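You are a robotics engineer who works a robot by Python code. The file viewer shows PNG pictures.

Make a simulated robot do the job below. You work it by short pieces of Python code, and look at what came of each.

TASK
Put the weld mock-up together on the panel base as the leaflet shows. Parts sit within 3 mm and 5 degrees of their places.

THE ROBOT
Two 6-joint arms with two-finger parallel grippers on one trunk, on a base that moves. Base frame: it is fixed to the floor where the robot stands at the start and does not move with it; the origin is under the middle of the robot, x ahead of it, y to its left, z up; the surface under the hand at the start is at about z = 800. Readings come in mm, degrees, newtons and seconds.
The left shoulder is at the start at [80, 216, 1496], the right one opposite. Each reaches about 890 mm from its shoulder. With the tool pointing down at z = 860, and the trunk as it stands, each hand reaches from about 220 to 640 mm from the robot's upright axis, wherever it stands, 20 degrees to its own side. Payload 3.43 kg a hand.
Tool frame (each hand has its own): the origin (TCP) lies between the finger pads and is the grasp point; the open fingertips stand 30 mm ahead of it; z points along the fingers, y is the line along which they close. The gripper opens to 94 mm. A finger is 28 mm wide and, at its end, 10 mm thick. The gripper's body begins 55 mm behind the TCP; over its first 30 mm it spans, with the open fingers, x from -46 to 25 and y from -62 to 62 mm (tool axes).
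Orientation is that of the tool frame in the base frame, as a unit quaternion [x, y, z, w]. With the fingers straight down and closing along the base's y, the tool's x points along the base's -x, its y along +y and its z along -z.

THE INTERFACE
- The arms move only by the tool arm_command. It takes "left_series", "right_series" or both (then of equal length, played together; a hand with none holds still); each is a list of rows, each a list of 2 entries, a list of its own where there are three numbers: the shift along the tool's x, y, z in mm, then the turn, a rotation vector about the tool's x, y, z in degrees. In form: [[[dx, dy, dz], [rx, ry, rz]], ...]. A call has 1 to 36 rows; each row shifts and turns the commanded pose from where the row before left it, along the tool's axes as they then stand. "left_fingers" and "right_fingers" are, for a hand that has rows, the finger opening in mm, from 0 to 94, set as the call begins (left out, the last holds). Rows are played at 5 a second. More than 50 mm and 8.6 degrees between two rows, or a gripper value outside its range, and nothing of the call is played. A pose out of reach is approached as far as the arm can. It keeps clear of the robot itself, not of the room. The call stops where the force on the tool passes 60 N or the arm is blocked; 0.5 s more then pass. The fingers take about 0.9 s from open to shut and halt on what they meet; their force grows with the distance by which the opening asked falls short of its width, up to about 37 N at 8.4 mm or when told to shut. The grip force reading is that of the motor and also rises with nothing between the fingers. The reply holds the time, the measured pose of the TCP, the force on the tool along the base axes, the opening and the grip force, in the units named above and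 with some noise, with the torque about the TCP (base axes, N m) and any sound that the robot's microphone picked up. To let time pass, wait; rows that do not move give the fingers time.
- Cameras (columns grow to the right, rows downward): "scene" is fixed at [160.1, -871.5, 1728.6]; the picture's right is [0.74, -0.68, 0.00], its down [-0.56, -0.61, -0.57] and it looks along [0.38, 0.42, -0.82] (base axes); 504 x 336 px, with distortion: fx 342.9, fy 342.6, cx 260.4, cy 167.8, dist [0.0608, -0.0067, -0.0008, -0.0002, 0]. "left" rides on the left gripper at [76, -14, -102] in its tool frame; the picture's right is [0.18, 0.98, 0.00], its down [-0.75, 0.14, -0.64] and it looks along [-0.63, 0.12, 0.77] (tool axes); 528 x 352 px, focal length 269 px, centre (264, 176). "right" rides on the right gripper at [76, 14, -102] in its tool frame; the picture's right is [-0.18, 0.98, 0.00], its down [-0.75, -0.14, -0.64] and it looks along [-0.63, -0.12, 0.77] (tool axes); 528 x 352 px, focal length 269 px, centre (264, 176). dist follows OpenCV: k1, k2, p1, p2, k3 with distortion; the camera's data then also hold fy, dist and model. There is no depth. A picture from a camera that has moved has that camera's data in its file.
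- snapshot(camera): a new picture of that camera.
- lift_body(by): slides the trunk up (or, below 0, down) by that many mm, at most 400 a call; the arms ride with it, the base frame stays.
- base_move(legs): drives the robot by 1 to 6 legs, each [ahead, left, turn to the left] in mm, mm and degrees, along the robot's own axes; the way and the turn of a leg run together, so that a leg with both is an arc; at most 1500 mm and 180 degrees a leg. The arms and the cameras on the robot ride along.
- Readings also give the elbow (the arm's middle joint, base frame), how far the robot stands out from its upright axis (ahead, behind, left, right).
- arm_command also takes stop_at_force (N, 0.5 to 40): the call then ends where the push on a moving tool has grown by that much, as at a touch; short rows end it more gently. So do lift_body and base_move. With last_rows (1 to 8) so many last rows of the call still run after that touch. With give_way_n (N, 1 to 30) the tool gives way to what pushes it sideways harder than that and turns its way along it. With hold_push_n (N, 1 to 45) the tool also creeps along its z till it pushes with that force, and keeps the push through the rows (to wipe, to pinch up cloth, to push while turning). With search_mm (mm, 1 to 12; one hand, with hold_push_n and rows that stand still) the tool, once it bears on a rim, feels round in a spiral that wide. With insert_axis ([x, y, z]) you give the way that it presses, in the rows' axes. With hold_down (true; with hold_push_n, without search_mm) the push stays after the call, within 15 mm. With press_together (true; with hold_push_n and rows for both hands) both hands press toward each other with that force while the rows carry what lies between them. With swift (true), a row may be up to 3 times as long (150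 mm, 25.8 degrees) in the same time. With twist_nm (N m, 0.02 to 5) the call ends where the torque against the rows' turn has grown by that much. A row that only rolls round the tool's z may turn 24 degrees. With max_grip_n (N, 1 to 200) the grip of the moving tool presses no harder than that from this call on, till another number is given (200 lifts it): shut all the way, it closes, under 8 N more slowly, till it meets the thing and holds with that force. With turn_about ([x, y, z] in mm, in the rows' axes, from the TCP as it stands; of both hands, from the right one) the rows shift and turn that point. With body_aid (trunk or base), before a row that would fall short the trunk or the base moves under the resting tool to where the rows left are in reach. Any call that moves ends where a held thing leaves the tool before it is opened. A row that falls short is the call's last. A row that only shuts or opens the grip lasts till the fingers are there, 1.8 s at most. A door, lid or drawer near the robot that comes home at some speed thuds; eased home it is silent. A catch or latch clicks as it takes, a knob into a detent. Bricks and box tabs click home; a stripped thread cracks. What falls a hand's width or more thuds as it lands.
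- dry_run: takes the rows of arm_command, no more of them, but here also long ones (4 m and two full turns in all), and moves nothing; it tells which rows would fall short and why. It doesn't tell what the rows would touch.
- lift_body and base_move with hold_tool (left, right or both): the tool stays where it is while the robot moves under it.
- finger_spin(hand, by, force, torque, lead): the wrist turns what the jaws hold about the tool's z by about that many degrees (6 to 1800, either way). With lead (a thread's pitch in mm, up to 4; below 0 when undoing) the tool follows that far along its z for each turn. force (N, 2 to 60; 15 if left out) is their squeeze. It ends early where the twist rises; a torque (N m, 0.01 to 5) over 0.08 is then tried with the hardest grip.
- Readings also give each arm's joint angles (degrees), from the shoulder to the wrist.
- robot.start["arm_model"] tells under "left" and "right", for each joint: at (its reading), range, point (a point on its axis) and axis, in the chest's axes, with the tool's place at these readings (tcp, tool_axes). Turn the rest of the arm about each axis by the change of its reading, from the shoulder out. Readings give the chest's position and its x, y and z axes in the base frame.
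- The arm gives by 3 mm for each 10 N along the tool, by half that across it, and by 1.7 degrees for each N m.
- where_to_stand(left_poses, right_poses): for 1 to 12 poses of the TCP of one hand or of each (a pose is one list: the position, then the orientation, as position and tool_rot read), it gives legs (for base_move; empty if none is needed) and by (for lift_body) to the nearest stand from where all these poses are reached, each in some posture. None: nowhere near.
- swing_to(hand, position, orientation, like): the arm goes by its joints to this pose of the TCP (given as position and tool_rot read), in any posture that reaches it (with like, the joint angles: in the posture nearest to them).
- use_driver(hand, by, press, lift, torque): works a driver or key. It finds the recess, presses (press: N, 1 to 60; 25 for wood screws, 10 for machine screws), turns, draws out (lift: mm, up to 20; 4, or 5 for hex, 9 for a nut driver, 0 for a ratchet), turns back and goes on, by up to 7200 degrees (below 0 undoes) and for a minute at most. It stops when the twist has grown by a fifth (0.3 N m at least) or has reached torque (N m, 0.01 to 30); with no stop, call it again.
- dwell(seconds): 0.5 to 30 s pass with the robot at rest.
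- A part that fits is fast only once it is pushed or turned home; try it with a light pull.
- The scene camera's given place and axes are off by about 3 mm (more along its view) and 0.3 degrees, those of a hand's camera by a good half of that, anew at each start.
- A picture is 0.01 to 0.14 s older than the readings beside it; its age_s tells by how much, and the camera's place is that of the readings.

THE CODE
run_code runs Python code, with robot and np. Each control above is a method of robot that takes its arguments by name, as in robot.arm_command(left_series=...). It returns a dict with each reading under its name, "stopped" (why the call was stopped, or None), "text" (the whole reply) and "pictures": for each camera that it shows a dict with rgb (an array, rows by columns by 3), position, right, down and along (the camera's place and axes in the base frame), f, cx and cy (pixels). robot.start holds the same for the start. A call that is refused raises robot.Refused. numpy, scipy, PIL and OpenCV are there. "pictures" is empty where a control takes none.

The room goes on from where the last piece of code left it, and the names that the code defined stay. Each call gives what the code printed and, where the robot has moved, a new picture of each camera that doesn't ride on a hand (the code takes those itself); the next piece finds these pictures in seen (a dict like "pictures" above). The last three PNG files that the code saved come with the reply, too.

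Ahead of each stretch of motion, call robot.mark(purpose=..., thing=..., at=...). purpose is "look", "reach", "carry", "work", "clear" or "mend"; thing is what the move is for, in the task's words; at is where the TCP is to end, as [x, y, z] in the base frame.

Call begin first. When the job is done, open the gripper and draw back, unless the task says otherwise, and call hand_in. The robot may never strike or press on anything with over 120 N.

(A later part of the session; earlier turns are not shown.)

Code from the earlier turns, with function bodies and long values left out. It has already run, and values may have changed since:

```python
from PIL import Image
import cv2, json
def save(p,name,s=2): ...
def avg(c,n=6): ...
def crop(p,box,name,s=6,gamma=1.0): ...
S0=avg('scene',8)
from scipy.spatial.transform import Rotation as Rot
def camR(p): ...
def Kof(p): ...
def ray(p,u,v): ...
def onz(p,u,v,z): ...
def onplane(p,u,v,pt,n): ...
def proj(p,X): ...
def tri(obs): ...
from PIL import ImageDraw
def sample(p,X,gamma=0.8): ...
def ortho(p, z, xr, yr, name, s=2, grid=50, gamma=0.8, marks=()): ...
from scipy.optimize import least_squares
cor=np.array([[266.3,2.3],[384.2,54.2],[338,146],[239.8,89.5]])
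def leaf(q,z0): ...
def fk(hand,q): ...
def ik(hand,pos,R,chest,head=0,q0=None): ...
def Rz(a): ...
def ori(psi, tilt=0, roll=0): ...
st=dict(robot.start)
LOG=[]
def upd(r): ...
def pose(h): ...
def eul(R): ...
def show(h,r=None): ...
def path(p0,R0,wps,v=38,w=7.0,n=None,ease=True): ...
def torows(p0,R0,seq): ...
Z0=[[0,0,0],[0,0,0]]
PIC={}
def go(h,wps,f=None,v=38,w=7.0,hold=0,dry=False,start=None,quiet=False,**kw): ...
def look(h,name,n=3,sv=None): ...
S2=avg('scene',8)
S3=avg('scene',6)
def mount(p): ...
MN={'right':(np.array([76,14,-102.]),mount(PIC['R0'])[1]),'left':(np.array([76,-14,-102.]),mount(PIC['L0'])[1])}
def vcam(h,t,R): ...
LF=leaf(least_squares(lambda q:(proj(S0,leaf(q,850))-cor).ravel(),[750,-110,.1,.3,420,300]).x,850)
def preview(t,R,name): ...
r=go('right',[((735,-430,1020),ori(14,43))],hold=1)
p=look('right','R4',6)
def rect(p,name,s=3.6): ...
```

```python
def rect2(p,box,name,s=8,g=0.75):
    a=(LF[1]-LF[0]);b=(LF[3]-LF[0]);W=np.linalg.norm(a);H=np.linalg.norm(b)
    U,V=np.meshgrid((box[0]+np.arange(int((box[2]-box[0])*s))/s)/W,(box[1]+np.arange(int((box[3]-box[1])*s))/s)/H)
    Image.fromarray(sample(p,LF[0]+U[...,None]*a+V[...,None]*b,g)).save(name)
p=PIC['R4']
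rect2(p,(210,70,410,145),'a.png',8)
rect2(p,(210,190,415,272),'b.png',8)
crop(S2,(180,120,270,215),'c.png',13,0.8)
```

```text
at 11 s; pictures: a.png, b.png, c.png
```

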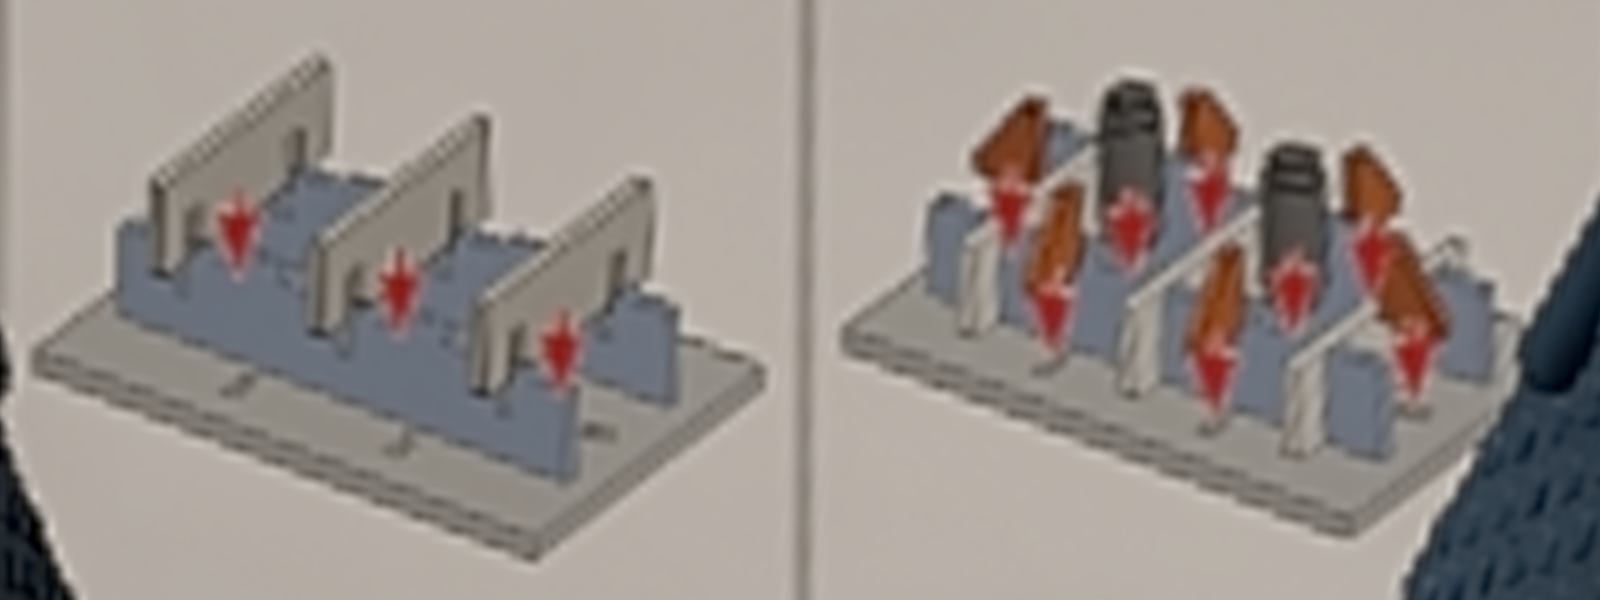

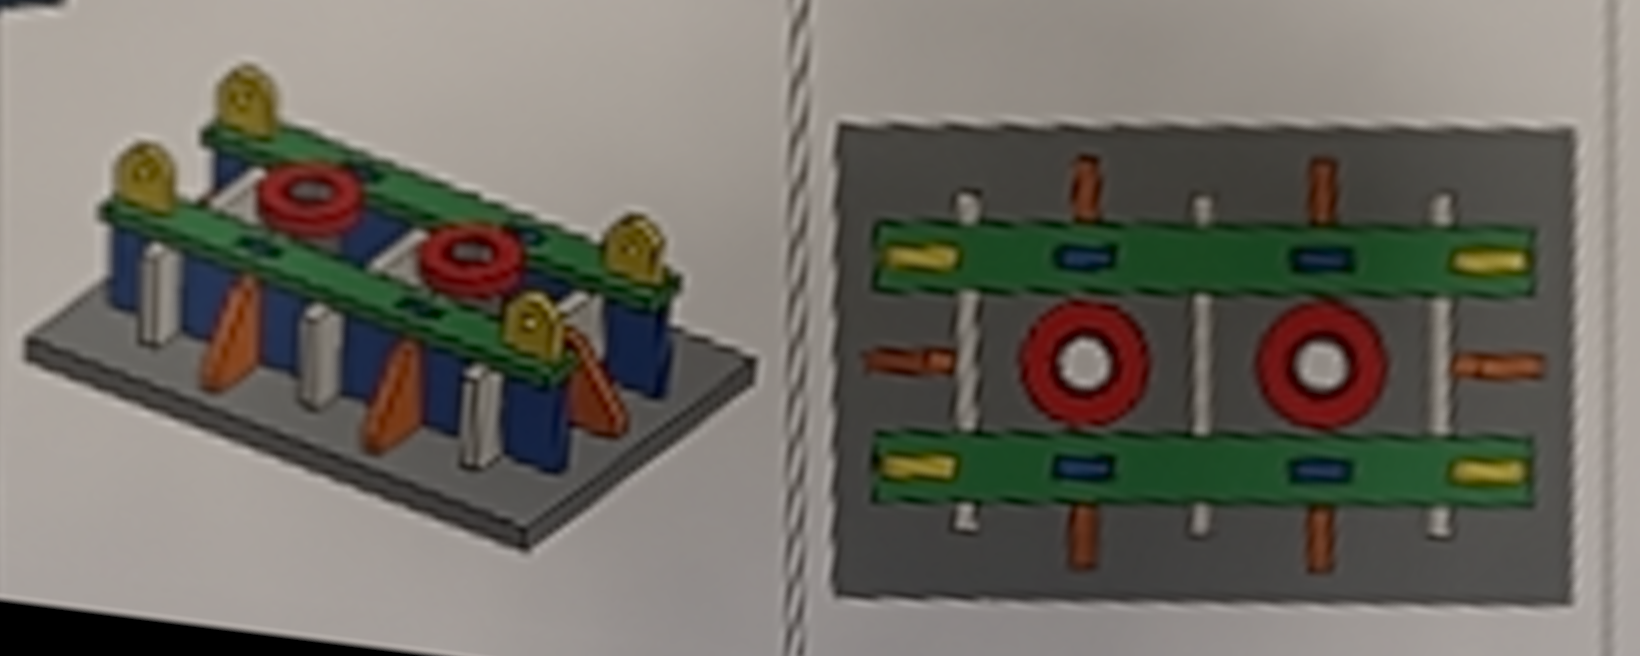

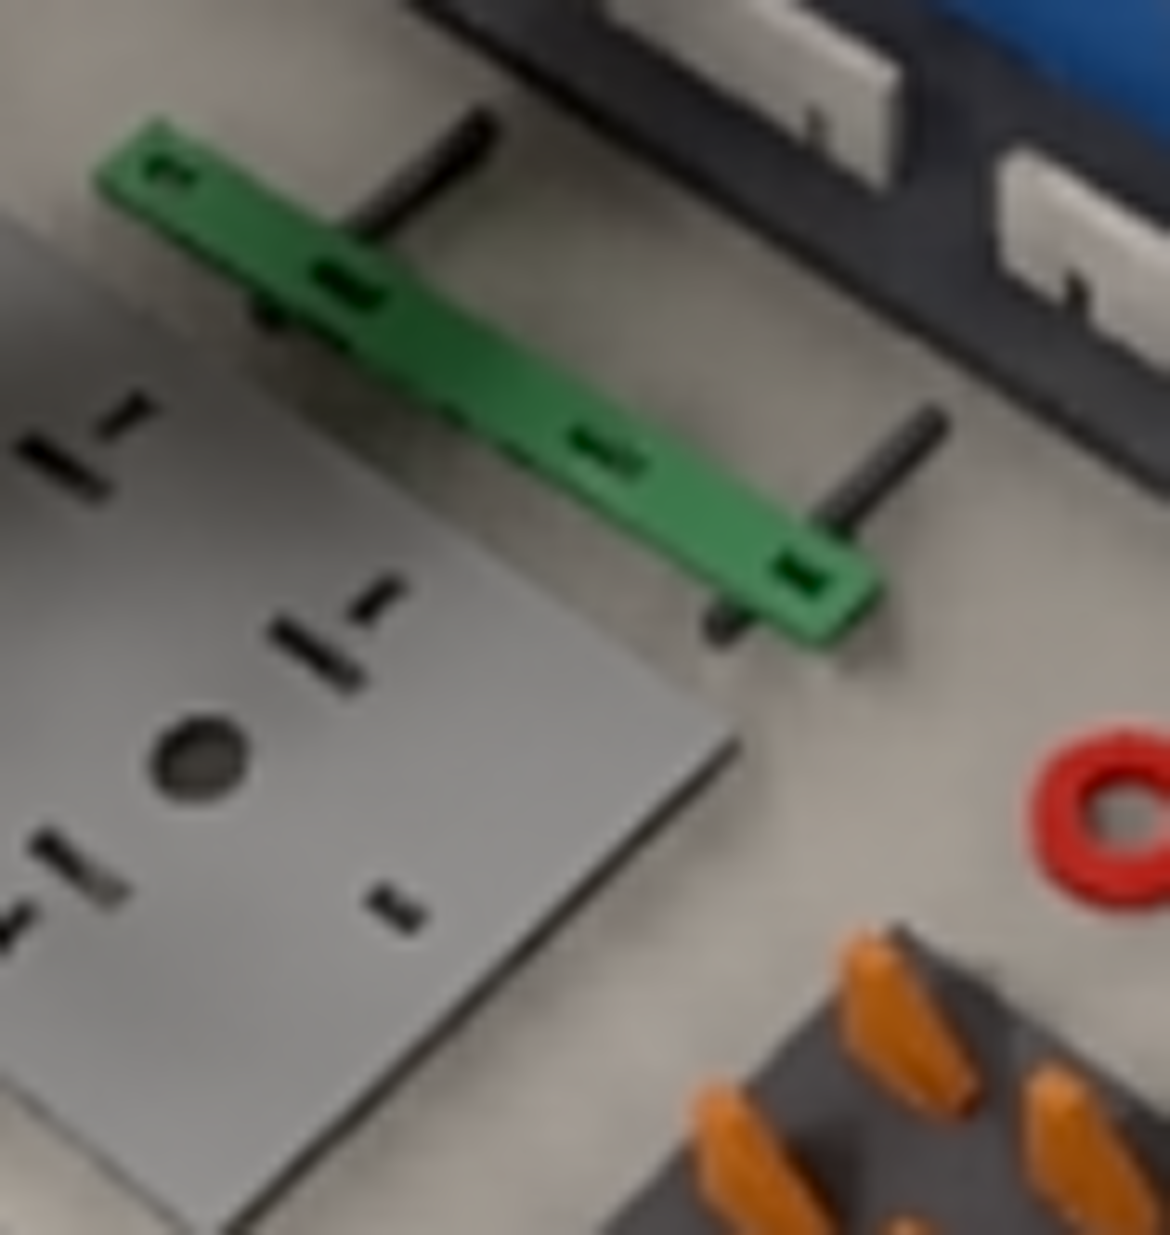

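```python
from scipy.ndimage import map_coordinates, gaussian_filter
M0={'right':(np.array([75.3,14.2,-104.0]),None),'left':(np.array([77.0,-14.3,-102.2]),None)}
for h,ks in(('right',['R0','R1','R2','R3','R4']),('left',['L0','L1','L2'])):
    M0[h]=(np.mean([mount(PIC[k])[0] for k in ks],0),Rot.from_matrix(np.array([mount(PIC[k])[1] for k in ks])).mean().as_matrix()); print(M0[h][0])
def tcp_of(p):
    a,b=M0[p['hand']]; R=camR(p)@b.T; return np.array(p['position'])-R@a,R
G={}
for h in 'rls':
    for k in ['x','y','z','rx','ry','rz']: G[h+'_'+k]=0.
    G[h+'_f']=0.;G[h+'_cx']=0.;G[h+'_cy']=0.
def cc(p,g=None):
    g=g or G; h=p.get('hand','scene')[0]; C=camR(p); q=dict(p)
    B=tcp_of(p)[1] if h!='s' else np.eye(3)
    C=B@Rot.from_rotvec(np.radians([g[h+'_rx'],g[h+'_ry'],g[h+'_rz']])).as_matrix()@B.T@C
    q['position']=np.array(p['position'])+B@np.array([g[h+'_x'],g[h+'_y'],g[h+'_z']])
    q['right'],q['down'],q['along']=C.T; q['cx']=p['cx']+g[h+'_cx']; q['cy']=p['cy']+g[h+'_cy']; q['f']=p['f']+g[h+'_f']
    if 'fy' in p: q['fy']=p['fy']+g[h+'_f']
    return q
def seg(a,b,n=4,m=0.2):
    a=np.array(a,float);b=np.array(b,float); t=np.linspace(m,1-m,n)[:,None] if n>1 else np.array([[.5]])
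    return np.hstack([a+(b-a)*t,np.tile((b-a)/np.linalg.norm(b-a),(len(t),1))])
def rectE(ca,cb,sa,sb,z,na=3,nb=3,m=.25):
    c=[(ca-sa/2,cb-sb/2,z),(ca+sa/2,cb-sb/2,z),(ca+sa/2,cb+sb/2,z),(ca-sa/2,cb+sb/2,z)]
    return np.vstack([seg(c[0],c[1],na,m),seg(c[1],c[2],nb,m),seg(c[2],c[3],na,m),seg(c[3],c[0],nb,m)])
def circE(ca,cb,r,z,n=20,a0=0,a1=360):
    t=np.radians(np.linspace(a0,a1,n,endpoint=(a1-a0<360))); return np.stack([ca+r*np.cos(t),cb+r*np.sin(t),np.full(n,z),-np.sin(t),np.cos(t),0*t],1)
def xf(E,t,R): return np.hstack([E[:,:3]@R.T+np.array(t),E[:,3:]@R.T])
def gmask(p):
    m=np.zeros((352,528),np.uint8)
    if 'hand' not in p: return np.zeros(p['rgb'].shape[:2],np.uint8)
    t,R=tcp_of(p); c=cc(p); o=p.get('open',94)/2
    for s in(1,-1):
        for z0,z1,t0,t1 in((31,0,11,14),(3,-55,20,24)):
            V=np.array([[x,s*y,z] for x in(-15,15) for z,th in((z0,t0),(z1,t1)) for y in(o-1,o+th)])
            uv=proj(c,V@R.T+t); cv2.fillConvexPoly(m,cv2.convexHull(uv.astype(np.int32)),1)
    e=[(0,256),(528,196)] if p['hand']=='right' else [(0,183),(528,243)]
    cv2.fillConvexPoly(m,np.array([e[0],e[1],(528,352),(0,352)],np.int32),1)
    return cv2.dilate(m,np.ones((3,3),np.uint8))
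def measure(p,E,g,rad,minc=5,usemask=True):
    c=cc(p,g); uv=proj(c,E[:,:3]); tg=proj(c,E[:,:3]+E[:,3:]*.5)-uv; tg/=np.linalg.norm(tg,axis=1)[:,None]+1e-9; nr=np.stack([-tg[:,1],tg[:,0]],1)
    H,W=p['rgb'].shape[:2]; ok=np.isfinite(uv).all(1)&(uv[:,0]>3)&(uv[:,0]<W-3)&(uv[:,1]>2)&(uv[:,1]<H-3)
    uv=np.nan_to_num(uv);nr=np.nan_to_num(nr);tg=np.nan_to_num(tg)
    if usemask:
        m=gmask(p); ok&=m[np.clip(uv[:,1].astype(int),0,H-1),np.clip(uv[:,0].astype(int),0,W-1)]==0
    if 'sm' not in p: p['sm']=[gaussian_filter(np.asarray(p['rgb'],float)[...,k],.5) for k in range(3)]
    s=np.arange(-rad-.5,rad+.51,.1); pr=0
    for o in(-1,0,1):
        q=uv[:,None]+nr[:,None]*s[None,:,None]+o*tg[:,None]*.9-.5
        pr=pr+np.stack([map_coordinates(ch,[q[...,1],q[...,0]],order=3,mode='nearest') for ch in p['sm']],-1)/3
    gr=np.linalg.norm(pr[:,10:]-pr[:,:-10],axis=-1); ss=s[5:-5]
    i=np.argmax(gr*np.exp(-.5*(ss/(rad*1.2))**2),1)
    for _ in range(12):
        a=np.arange(len(i)); up=gr[a,np.clip(i+1,0,len(ss)-1)]>gr[a,i]; dn=gr[a,np.clip(i-1,0,len(ss)-1)]>gr[a,i]; i=i+up-(dn&~up)
    ok&=(i>0)&(i<len(ss)-1)&(gr[np.arange(len(i)),i]>minc)
    return ok,uv+nr*ss[i][:,None],nr
def fit(items,free,g=None,rads=(3,2,1.5),prior={},verbose=True,minc=5):
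    g=G if g is None else g; g0=dict(g)
    for rad in rads:
        ms=[measure(it[0],it[1](g),g,rad,minc,*it[2:3]) for it in items]
        def res(x,parts=False):
            gg=dict(g); gg.update(zip(free,x)); out=[]
            for it,(ok,pt,nr) in zip(items,ms):
                out.append(np.nan_to_num(((proj(cc(it[0],gg),it[1](gg)[ok,:3])-pt[ok])*nr[ok]).sum(1)))
            if parts: return out
            return np.concatenate(out+[[.3*(gg[k]-(v[0] if isinstance(v,tuple) else g0[k]))/(v[1] if isinstance(v,tuple) else v) for k,v in prior.items() if k in free]]+[[1e-3*(gg[k]-g0[k]) for k in free]])
        s=least_squares(res,[g[k] for k in free],loss='soft_l1' if rad>2 else 'cauchy',f_scale=.35,diff_step=None,x_scale=1.0,max_nfev=40)
        g.update(zip(free,map(float,s.x)))
    sd=np.sqrt(np.diag(np.linalg.pinv(s.jac.T@s.jac)))*.3
    if verbose:
        print(' '.join('%s=%.2f(%.2f)'%(k,g[k],e) for k,e in zip(free,sd)))
        print('   n,med|r|:',[(len(o),round(float(np.median(np.abs(o))),2) if len(o) else None) for o in res(s.x,True)])
    return g
def over(p,E,name,box=None,s=None,g=None,gamma=.75,pad=15,ret=False):
    c=cc(p,g); uv=proj(c,E[:,:3]); H,W=p['rgb'].shape[:2]
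    if box is None:
        box=(int(max(0,np.nanmin(uv[:,0])-pad)),int(max(0,np.nanmin(uv[:,1])-pad)),int(min(W,np.nanmax(uv[:,0])+pad)),int(min(H,np.nanmax(uv[:,1])+pad)))
    s=s or max(2,min(10,int(1400/(box[2]-box[0])),int(1000/(box[3]-box[1]))))
    a=cv2.resize(np.asarray(p['rgb'],np.float32)[box[1]:box[3],box[0]:box[2]],None,fx=s,fy=s,interpolation=cv2.INTER_CUBIC)
    im=Image.fromarray((255*(np.clip(a,0,255)/255)**gamma).astype(np.uint8)); d=ImageDraw.Draw(im)
    for u,v in uv:
        if np.isfinite(u): x=(u-box[0])*s;y=(v-box[1])*s; d.ellipse([x-1.3,y-1.3,x+1.3,y+1.3],fill=(255,0,255))
    if name: im.save(name); print(name,box,s)
    if ret: return im
G.update(px=408.3,py=-251.3,pz=810.,pyaw=7.9,hb=46.5,hr=13.2,wa=41.2,wl=31.5,wt=8.8,ga=63.5,gl=17.,eb=116.,PL=285.,PW=185.)
def plateloc(g,outline=True):
    E=[]
    for sb in(1,-1):
        E.append(circE(0,sb*g['hb'],g['hr'],0))
        for sa in(1,-1):
            E+= [rectE(sa*g['wa'],sb*g['hb'],g['wt'],g['wl'],0,2,6),rectE(sa*g['ga'],sb*g['hb'],g['gl'],g['wt'],0,4,2)]
        E.append(rectE(0,sb*g['eb'],g['wt'],g['gl'],0,2,4))
    if outline: E.append(rectE(0,0,g['PW'],g['PL'],0,12,16,.05))
    return np.vstack(E)
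def plateE(g): return xf(plateloc(g),(g['px'],g['py'],g['pz']),Rz(g['pyaw']))
def slotsE(g): return xf(plateloc(g,False),(g['px'],g['py'],g['pz']),Rz(g['pyaw']))
dims=['hb','hr','wa','wl','wt','ga','gl','eb']
fit([(PIC['R2'],slotsE)],['px','py','pyaw']+dims[:-1])
fit([(PIC[k],slotsE) for k in('R0','R1','R2','R3')],['px','py','pz','pyaw']+dims,rads=(5,4,3,2,1.5))
over(PIC['R2'],plateE(G),'a.png');over(PIC['R3'],plateE(G),'b.png');over(PIC['R0'],plateE(G),'c.png')
```

```text
[  75.08   14.29 -103.65]
[  77.07  -14.33 -102.18]
px=408.12(0.05) py=-251.39(0.04) pyaw=7.78(0.04) hb=46.54(0.04) hr=13.17(0.06) wa=41.36(0.06) wl=31.63(0.20) wt=8.88(0.08) ga=63.66(0.10) gl=17.17(0.19)
   n,med|r|: [(152, 0.1)]
px=403.59(0.04) py=-251.43(0.04) pz=817.22(0.08) pyaw=7.76(0.02) hb=45.14(0.03) hr=12.75(0.04) wa=40.04(0.04) wl=30.83(0.14) wt=8.62(0.06) ga=61.63(0.07) gl=16.64(0.14) eb=116.41(0.24)
   n,med|r|: [(58, 0.21), (64, 0.19), (152, 0.1), (62, 0.1)]
a.png (81, 0, 452, 226) 3
b.png (243, 0, 528, 135) 4
c.png (356, 0, 528, 141) 7
at 11 s; pictures: a.png, b.png, c.png
```

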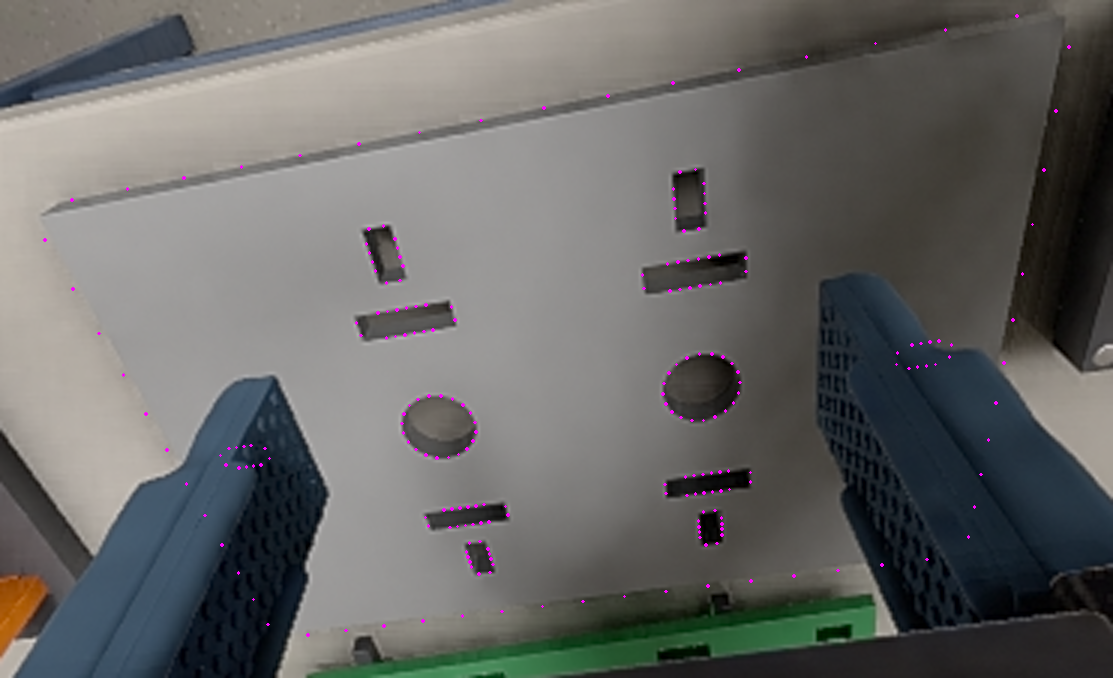

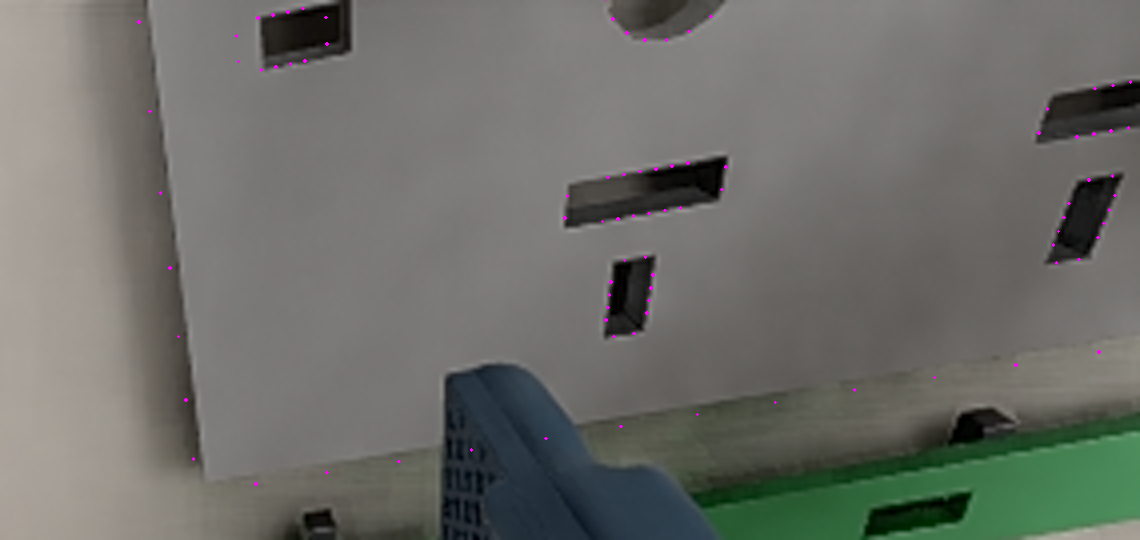

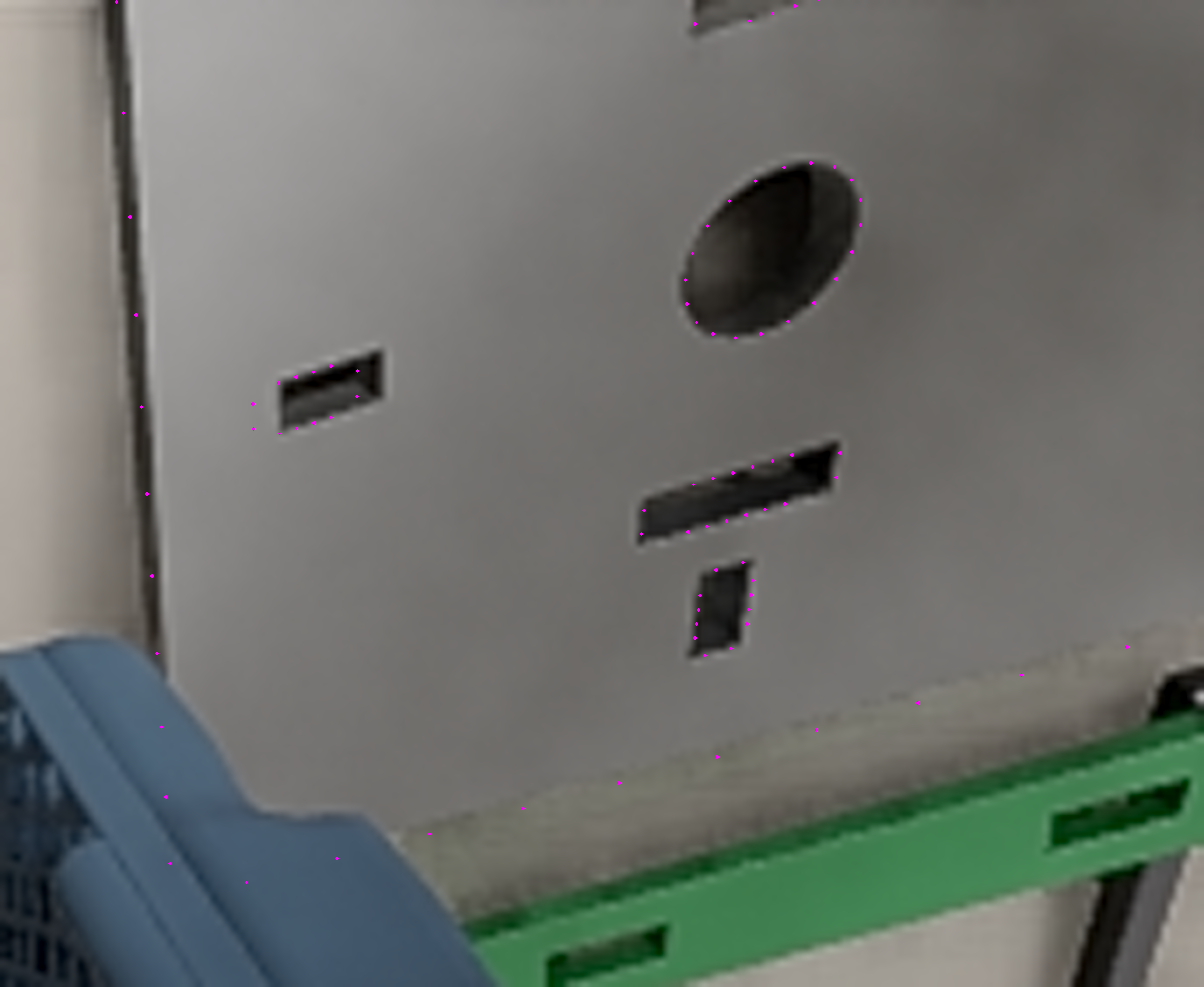

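```python
G.update(eb=111.6,PL=280.,PW=180.)
RP=['R0','R1','R2','R3']
pri={k+'_'+a:(0.,2. if len(a)==1 else .3) for k in 'rls' for a in['x','y','z','rx','ry','rz']}
fit([(PIC[k],plateE) for k in RP],['px','py','pz','pyaw','PL','PW']+dims+['r_rx','r_ry','r_rz','r_x','r_y'],rads=(2,1.5),prior=pri)
g=fit([(S2,plateE),(S3,plateE)],['s_x','s_y','s_z','s_rx','s_ry','s_rz'],rads=(2,1.5,1),prior=pri)
over(S2,plateE(G),'a.png')
crop(S2,(200,85,365,205),'b.png',9,.7)
crop(PIC['L1'],(0,60,230,230),'c.png',6,.7)
```

```text
px=405.07(0.97) py=-252.00(1.20) pz=817.53(0.19) pyaw=7.76(0.03) PL=281.06(0.18) PW=180.36(0.17) hb=45.12(0.04) hr=12.76(0.04) wa=40.09(0.05) wl=30.82(0.14) wt=8.63(0.05) ga=61.69(0.08) gl=16.67(0.11) eb=111.91(0.13) r_rx=-0.16(0.04) r_ry=-0.04(0.07) r_rz=-0.01(0.04) r_x=-1.28(1.08) r_y=-1.51(1.15)
   n,med|r|: [(74, 0.19), (78, 0.21), (188, 0.1), (79, 0.1)]
s_x=-0.77(1.90) s_y=-2.30(2.28) s_z=7.51(3.10) s_rx=0.09(0.17) s_ry=-0.09(0.11) s_rz=-0.21(0.08)
   n,med|r|: [(213, 0.11), (151, 0.19)]
a.png (121, 119, 249, 228) 9
at 11 s; pictures: a.png, b.png, c.png
```

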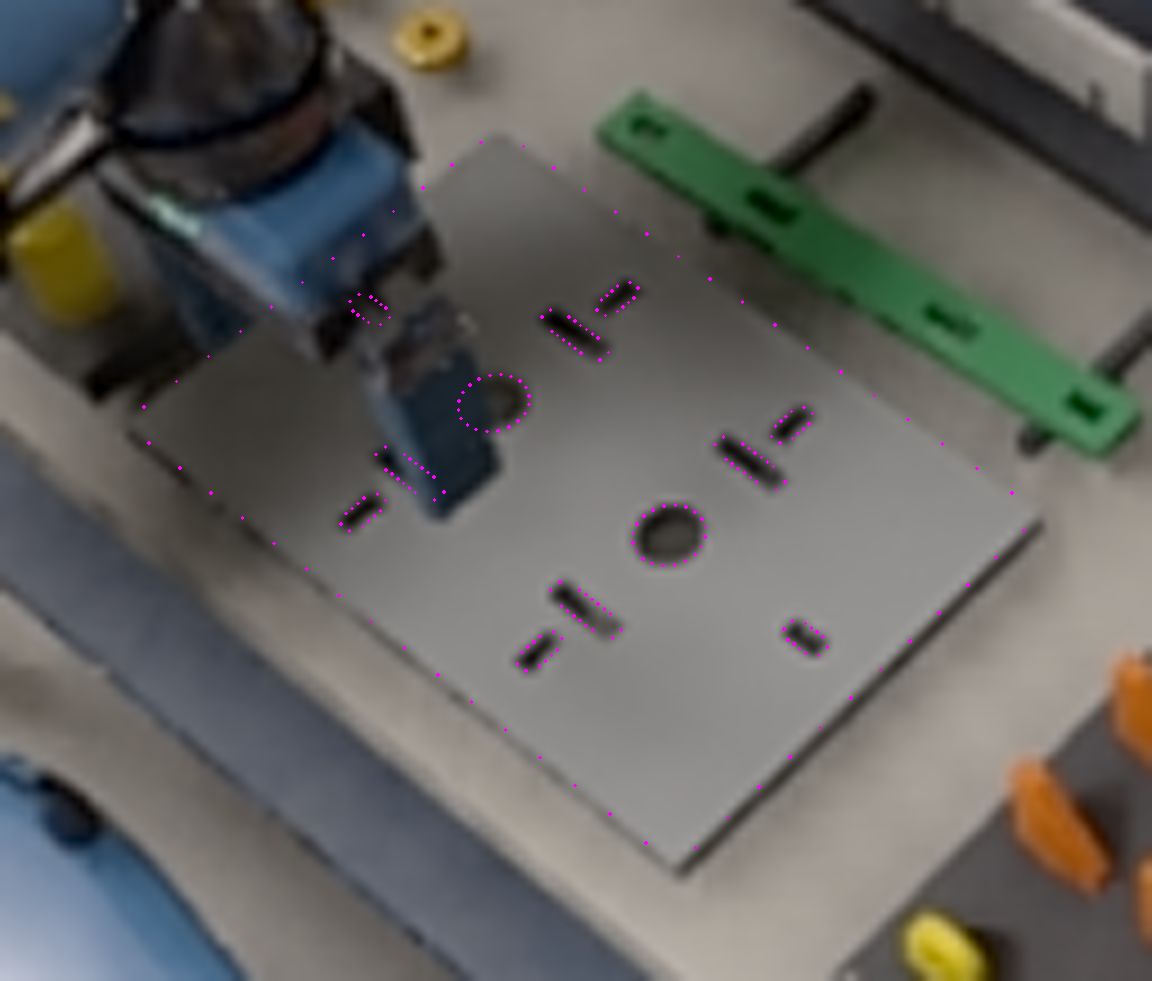

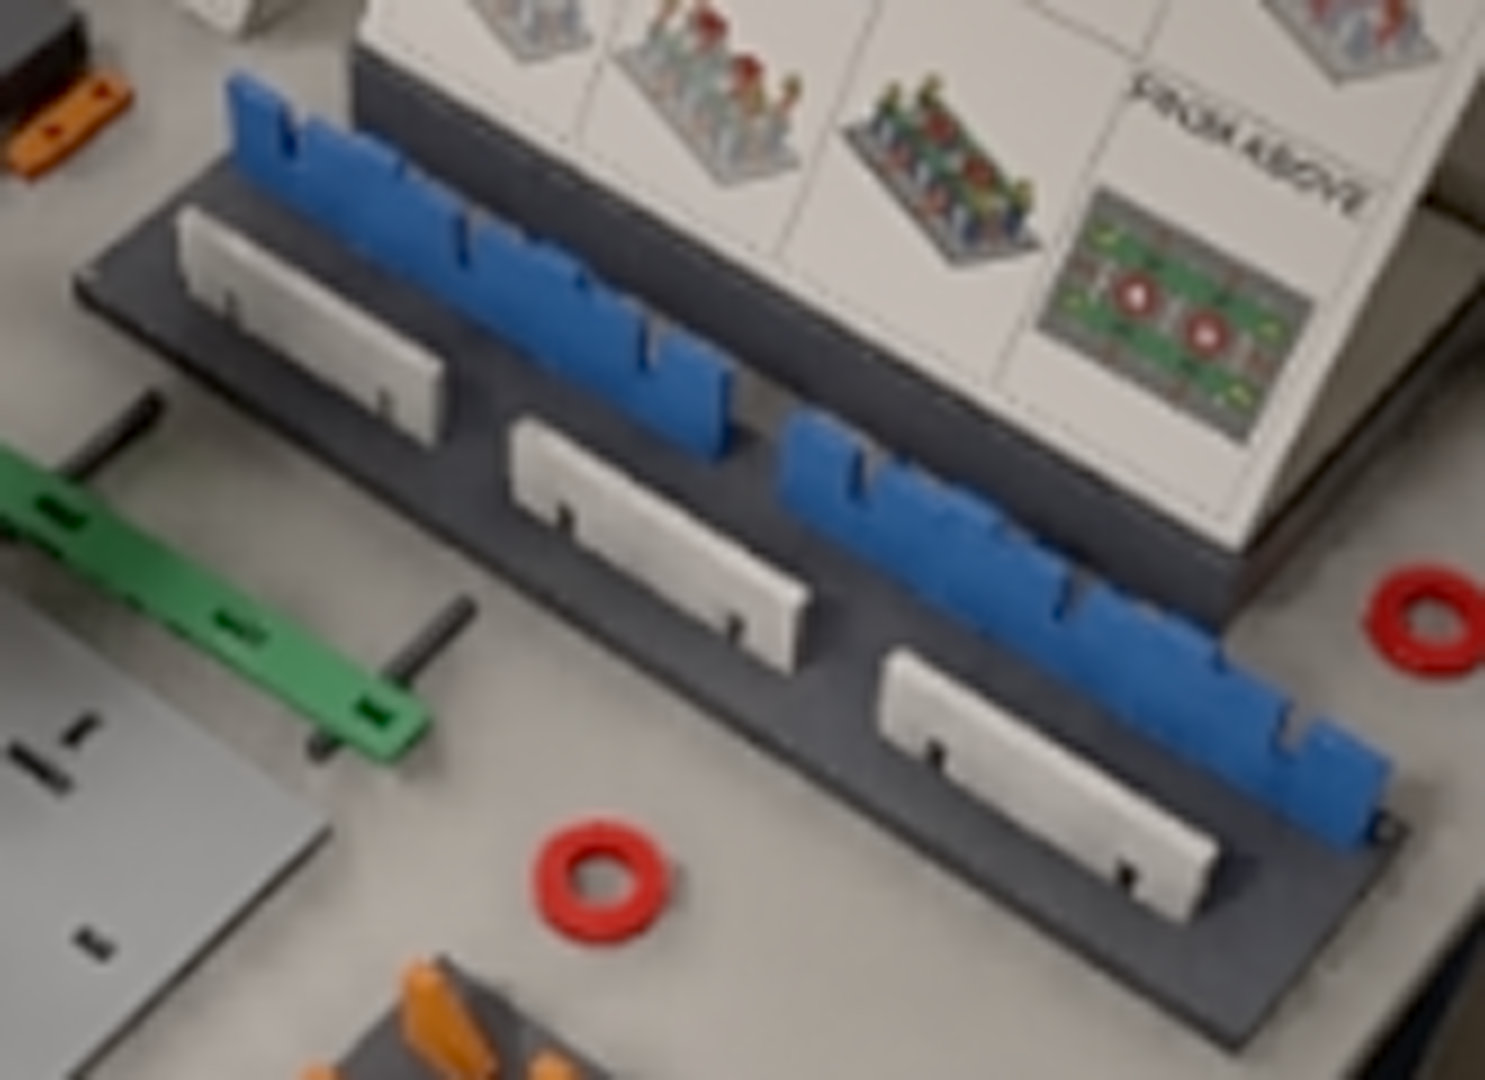

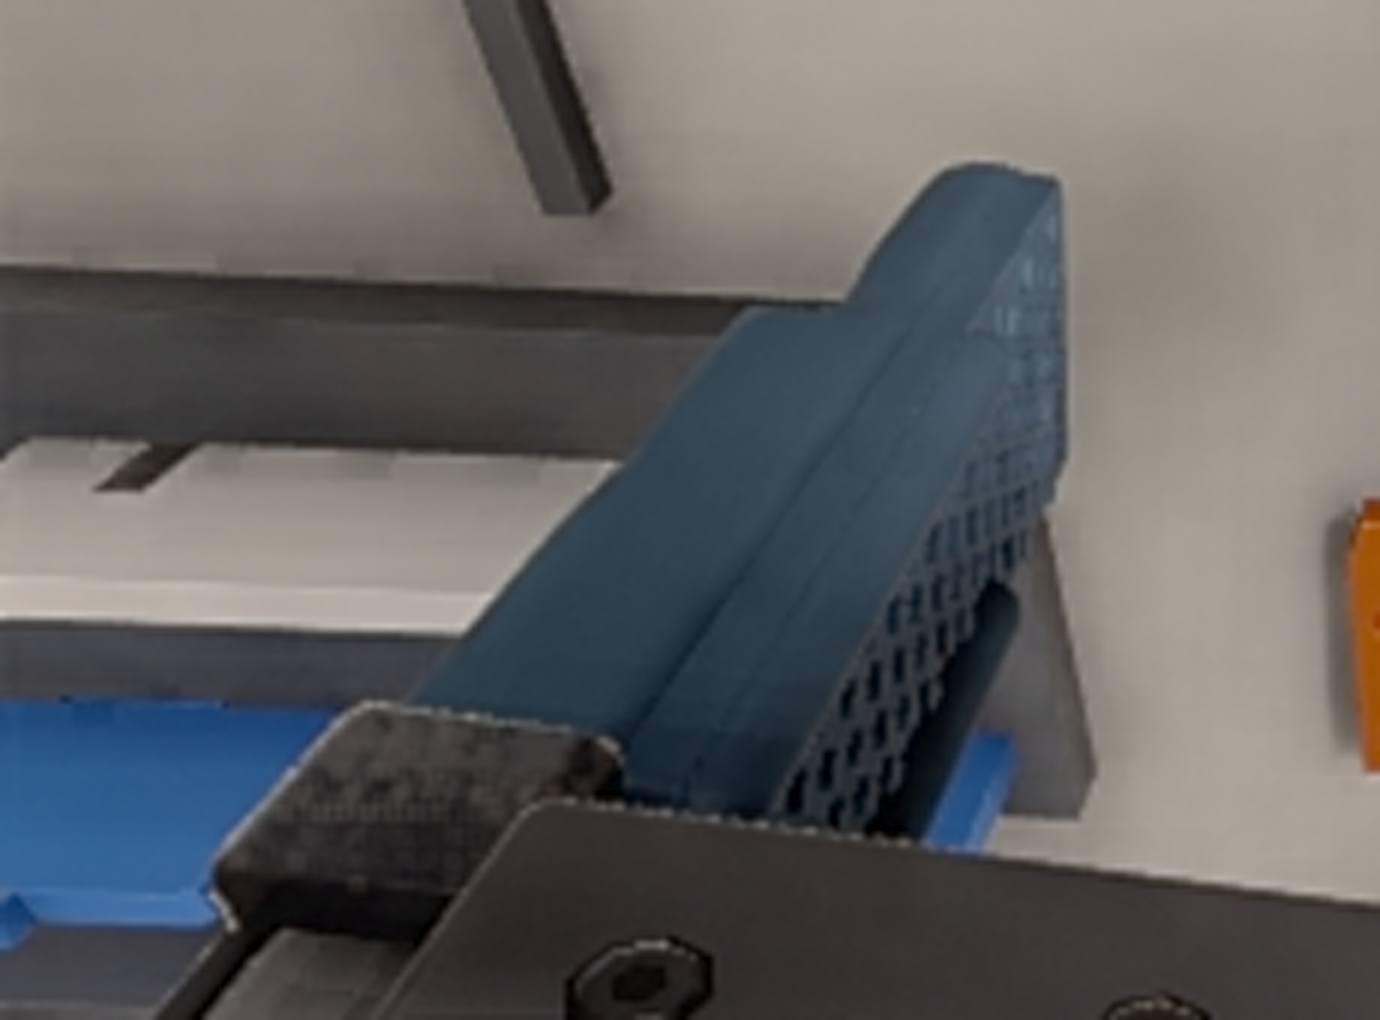

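```python
Sc=cc(S2); l0=cc(PIC['L0']); r3=cc(PIC['R3'])
def sb(x,y): return (200+x/9,85+y/9)
print('rack FL top',tri([(Sc,*sb(76,281)),(r3,522.7,185)]))
print('web L end bottom',tri([(Sc,*sb(236,170)),(l0,180,155.3)]))
print('web L end top',tri([(Sc,*sb(230,82)),(l0,173,179.5)]))
print('rib R top front',tri([(Sc,*sb(435,378)),(l0,18,124.7)]))
print('rib R bot front',tri([(Sc,*sb(428,448)),(l0,41,108.3)]))
for n,(x,y) in dict(wLr=(712,464),wRl=(782,500),wRr=(1342,850),r1l=(181,290),r1r=(428,448),r2l=(512,498),r2r=(787,674),r3l=(880,728),r3r=(1182,924)).items(): print(n,onz(Sc,*sb(x,y),821))
```

```text
rack FL top (array([ 605.04, -114.45,  821.58]), [array([-0.2, -0.1]), array([-0.9,  0.2])])
web L end bottom (array([ 691.04, -109.13,  817.22]), [array([-0.4,  0.8]), array([0. , 2.4])])
web L end top (array([ 695.18, -107.13,  862.45]), [array([-0.3,  0.7]), array([0.1, 2. ])])
rib R top front (array([ 653.  , -276.36,  855.79]), [array([-0.7,  1. ]), array([0.2, 3.8])])
rib R bot front (array([ 650.23, -274.51,  817.39]), [array([-0.5,  0.7]), array([0.1, 2.5])])
wLr [ 726.55 -355.88  821.  ]
wRl [ 733.62 -386.73  821.  ]
wRr [ 764.93 -631.79  821.  ]
r1l [ 633.64 -146.97  821.  ]
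r1r [ 651.66 -275.71  821.  ]
r2l [ 658.71 -316.07  821.  ]
r2r [ 676.63 -445.81  821.  ]
r3l [ 684.1  -485.66  821.  ]
r3r [ 700.58 -613.81  821.  ]
at 11 s; pictures: none, as the robot has not moved
```

```python
def cur(h):
    p=robot.snapshot(camera=h)['pictures'][h]; p['hand']=h; return tcp_of(p)
YAW=7.76
ch=st['chest position']
for z in(930,860): print(ik('right',(753,-509,z),ori(97.8),ch))
go('right',[((740,-490,960),ori(70,10)),((750,-509,925),ori(97.8)),((753,-509,858),None)],dry=True)
print(cur('right')[0],pose('right')[0],eul(cur('right')[1]))
```

```text
(array([  14.74,   37.4 ,    0.  ,   52.87,    0.01,  -90.29, -112.54]), np.float64(2.619180837263028e-13), array([ 445.65, -428.23, 1170.45]))
(array([  14.74,   43.73,    0.  ,   28.01,    0.01,  -71.76, -112.54]), np.float64(7.134746851778029e-13), array([ 472.47, -435.28, 1199.57]))
17 every row is in reach
[ 735.89 -430.81 1019.63] [ 734.4 -431.7 1020.1] [13.87 42.66  0.11]
at 11 s; pictures: scene
```

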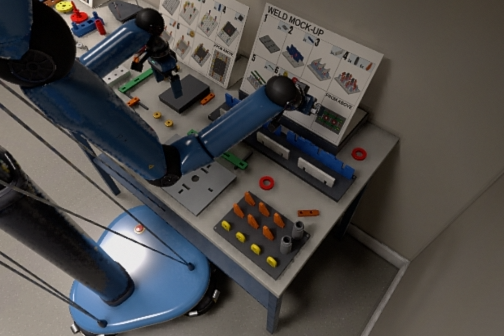

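```python
MS={'right':[mount(PIC[k])[0] for k in ['R0','R1','R2','R3','R4']],'left':[mount(PIC[k])[0] for k in ['L0','L1','L2']]}
CUR={}
def sync(h):
    p=robot.snapshot(camera=h)['pictures'][h]; p['hand']=h; p['tcp']=pose(h); MS[h].append(mount(p)[0]); CUR[h]=tcp_of(p); return p
def show(h,r=None):
    p,R=CUR[h]; print(h,'t=%.1f'%st['time'],p,'ypr',eul(R),'F',st[h+'_wrist_force'],'T',st[h+'_torque'],'open',st[h+'_opening'],'gf',st[h+'_gripper_force'],'stop:',st['stopped'])
def go(h,wps,f=None,v=38,w=7.0,hold=0,dry=False,start=None,quiet=False,pre=0,**kw):
    p0,R0=start or cur(h)
    rows=[Z0]*pre+(torows(p0,R0,path(p0,R0,wps,v,w)) if wps else [])+[Z0]*hold
    if dry:
        print(len(rows),robot.dry_run(**{h+'_series':rows[:36]})['text']); return
    a={h+'_series':rows}
    if f is not None: a[h+'_fingers']=f
    r=upd(robot.arm_command(**a,**kw)); LOG.append((h,wps,r['text'])); sync(h)
    if not quiet:
        show(h)
        ex=[l for l in r['text'].split('\n') if not any(l.startswith(k) for k in('time','left_','right_','trunk tr','robot x','stands','chest','left joints','right joints'))]
        if ex: print('   ',ex)
    return r
robot.mark(purpose='reach',thing='first blue web',at=[753,-509,860])
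r=go('right',[((738,-490,965),ori(65,12)),((752,-509,920),ori(97.8))],f=40,hold=1)
p=look('right','R5',4,'a.png')
```

```text
right t=14.3 [ 753.72 -509.62  920.78] ypr [97.99  0.03 -0.35] F [-0.6, 0.4, 0.0] T [0.02, -0.02, -0.01] open 39.6 gf 0.0 stop: None
at 14 s; pictures: scene, a.png
```

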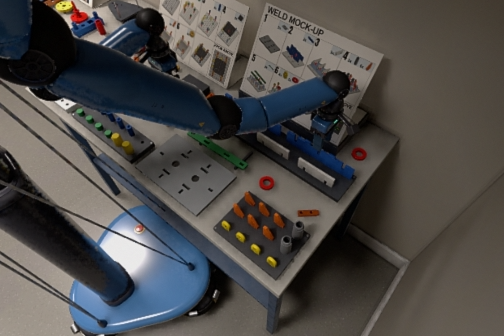

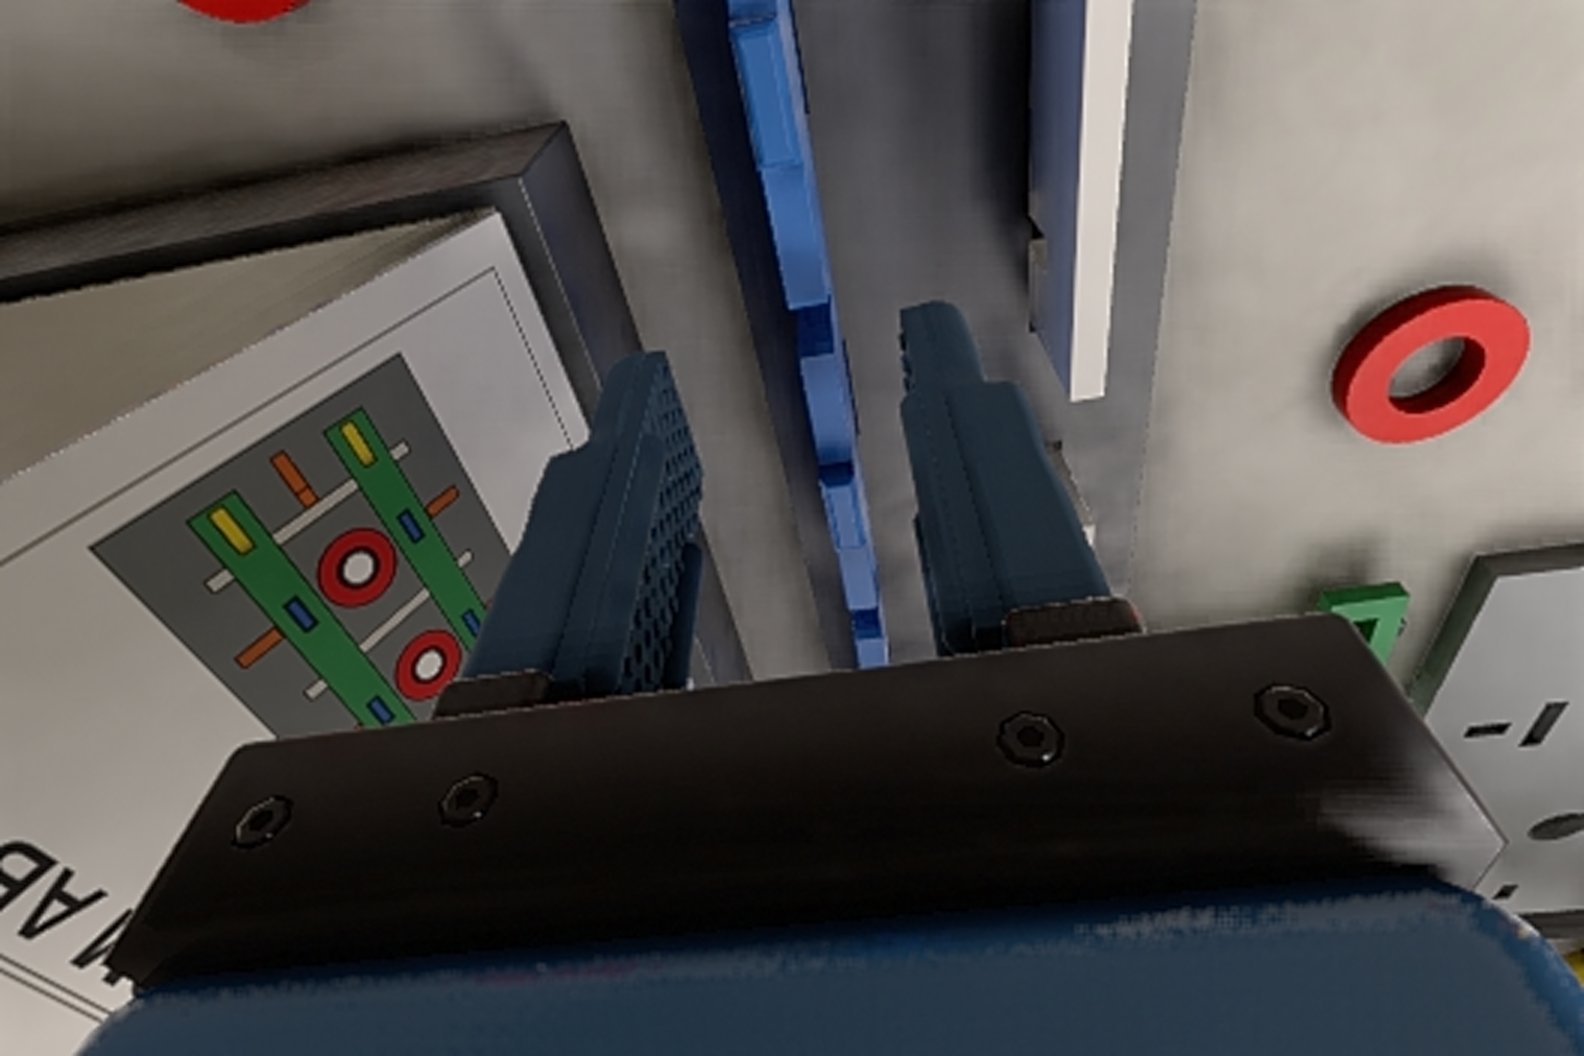

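```python
print(tri([(cc(PIC['R5']),1435/3,368/3),(cc(PIC['R3']),664/3,490/3),(cc(PIC['R0']),974/3,491/3)]))
G.update(k1x=572.,k1y=-458.,k1z=813.,kR=24.,kr=12.5)
def ringE(n):
    return lambda g: np.vstack([circE(g[n+'x'],g[n+'y'],g['kR'],g[n+'z'],36),circE(g[n+'x'],g[n+'y'],g['kr'],g[n+'z'],24)])
X=tri([(cc(PIC['R5']),1435/3,368/3),(cc(PIC['R3']),664/3,490/3),(cc(PIC['R0']),974/3,491/3)])[0]
G.update(k1x=X[0],k1y=X[1],k1z=X[2],kR=23.,kr=12.)
CAL=[(PIC[k],plateE) for k in RP+['R5']]+[(PIC[k],ringE('k1')) for k in['R0','R1','R3','R5']]
fit(CAL,['px','py','pz','pyaw','k1x','k1y','k1z','kR','kr','r_rx','r_ry','r_rz','r_x','r_y'],rads=(4,3,2,1.5),prior=pri)
over(PIC['R5'],np.vstack([plateE(G),ringE('k1')(G)]),'a.png',box=(400,80,528,310),s=5)
over(PIC['R3'],ringE('k1')(G),'b.png')
crop(PIC['R5'],(215,0,330,230),'c.png',6,.8)
```

```text
(array([ 567.43, -459.45,  811.58]), [array([-0.1, -0.1]), array([-0.3,  0.5]), array([ 0.2, -0.4])])
px=404.60(0.33) py=-251.47(0.16) pz=817.46(0.12) pyaw=7.77(0.02) k1x=567.42(0.14) k1y=-458.53(0.17) k1z=813.85(0.31) kR=23.69(0.06) kr=12.72(0.06) r_rx=-0.16(0.03) r_ry=0.00(0.03) r_rz=-0.02(0.02) r_x=-1.07(0.36) r_y=-0.96(0.19)
   n,med|r|: [(73, 0.18), (78, 0.2), (188, 0.1), (80, 0.1), (2, 0.54), (60, 0.44), (60, 0.25), (58, 0.17), (60, 0.12)]
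a.png (400, 80, 528, 310) 5
b.png (184, 132, 257, 196) 10
at 14 s; pictures: a.png, b.png, c.png
```

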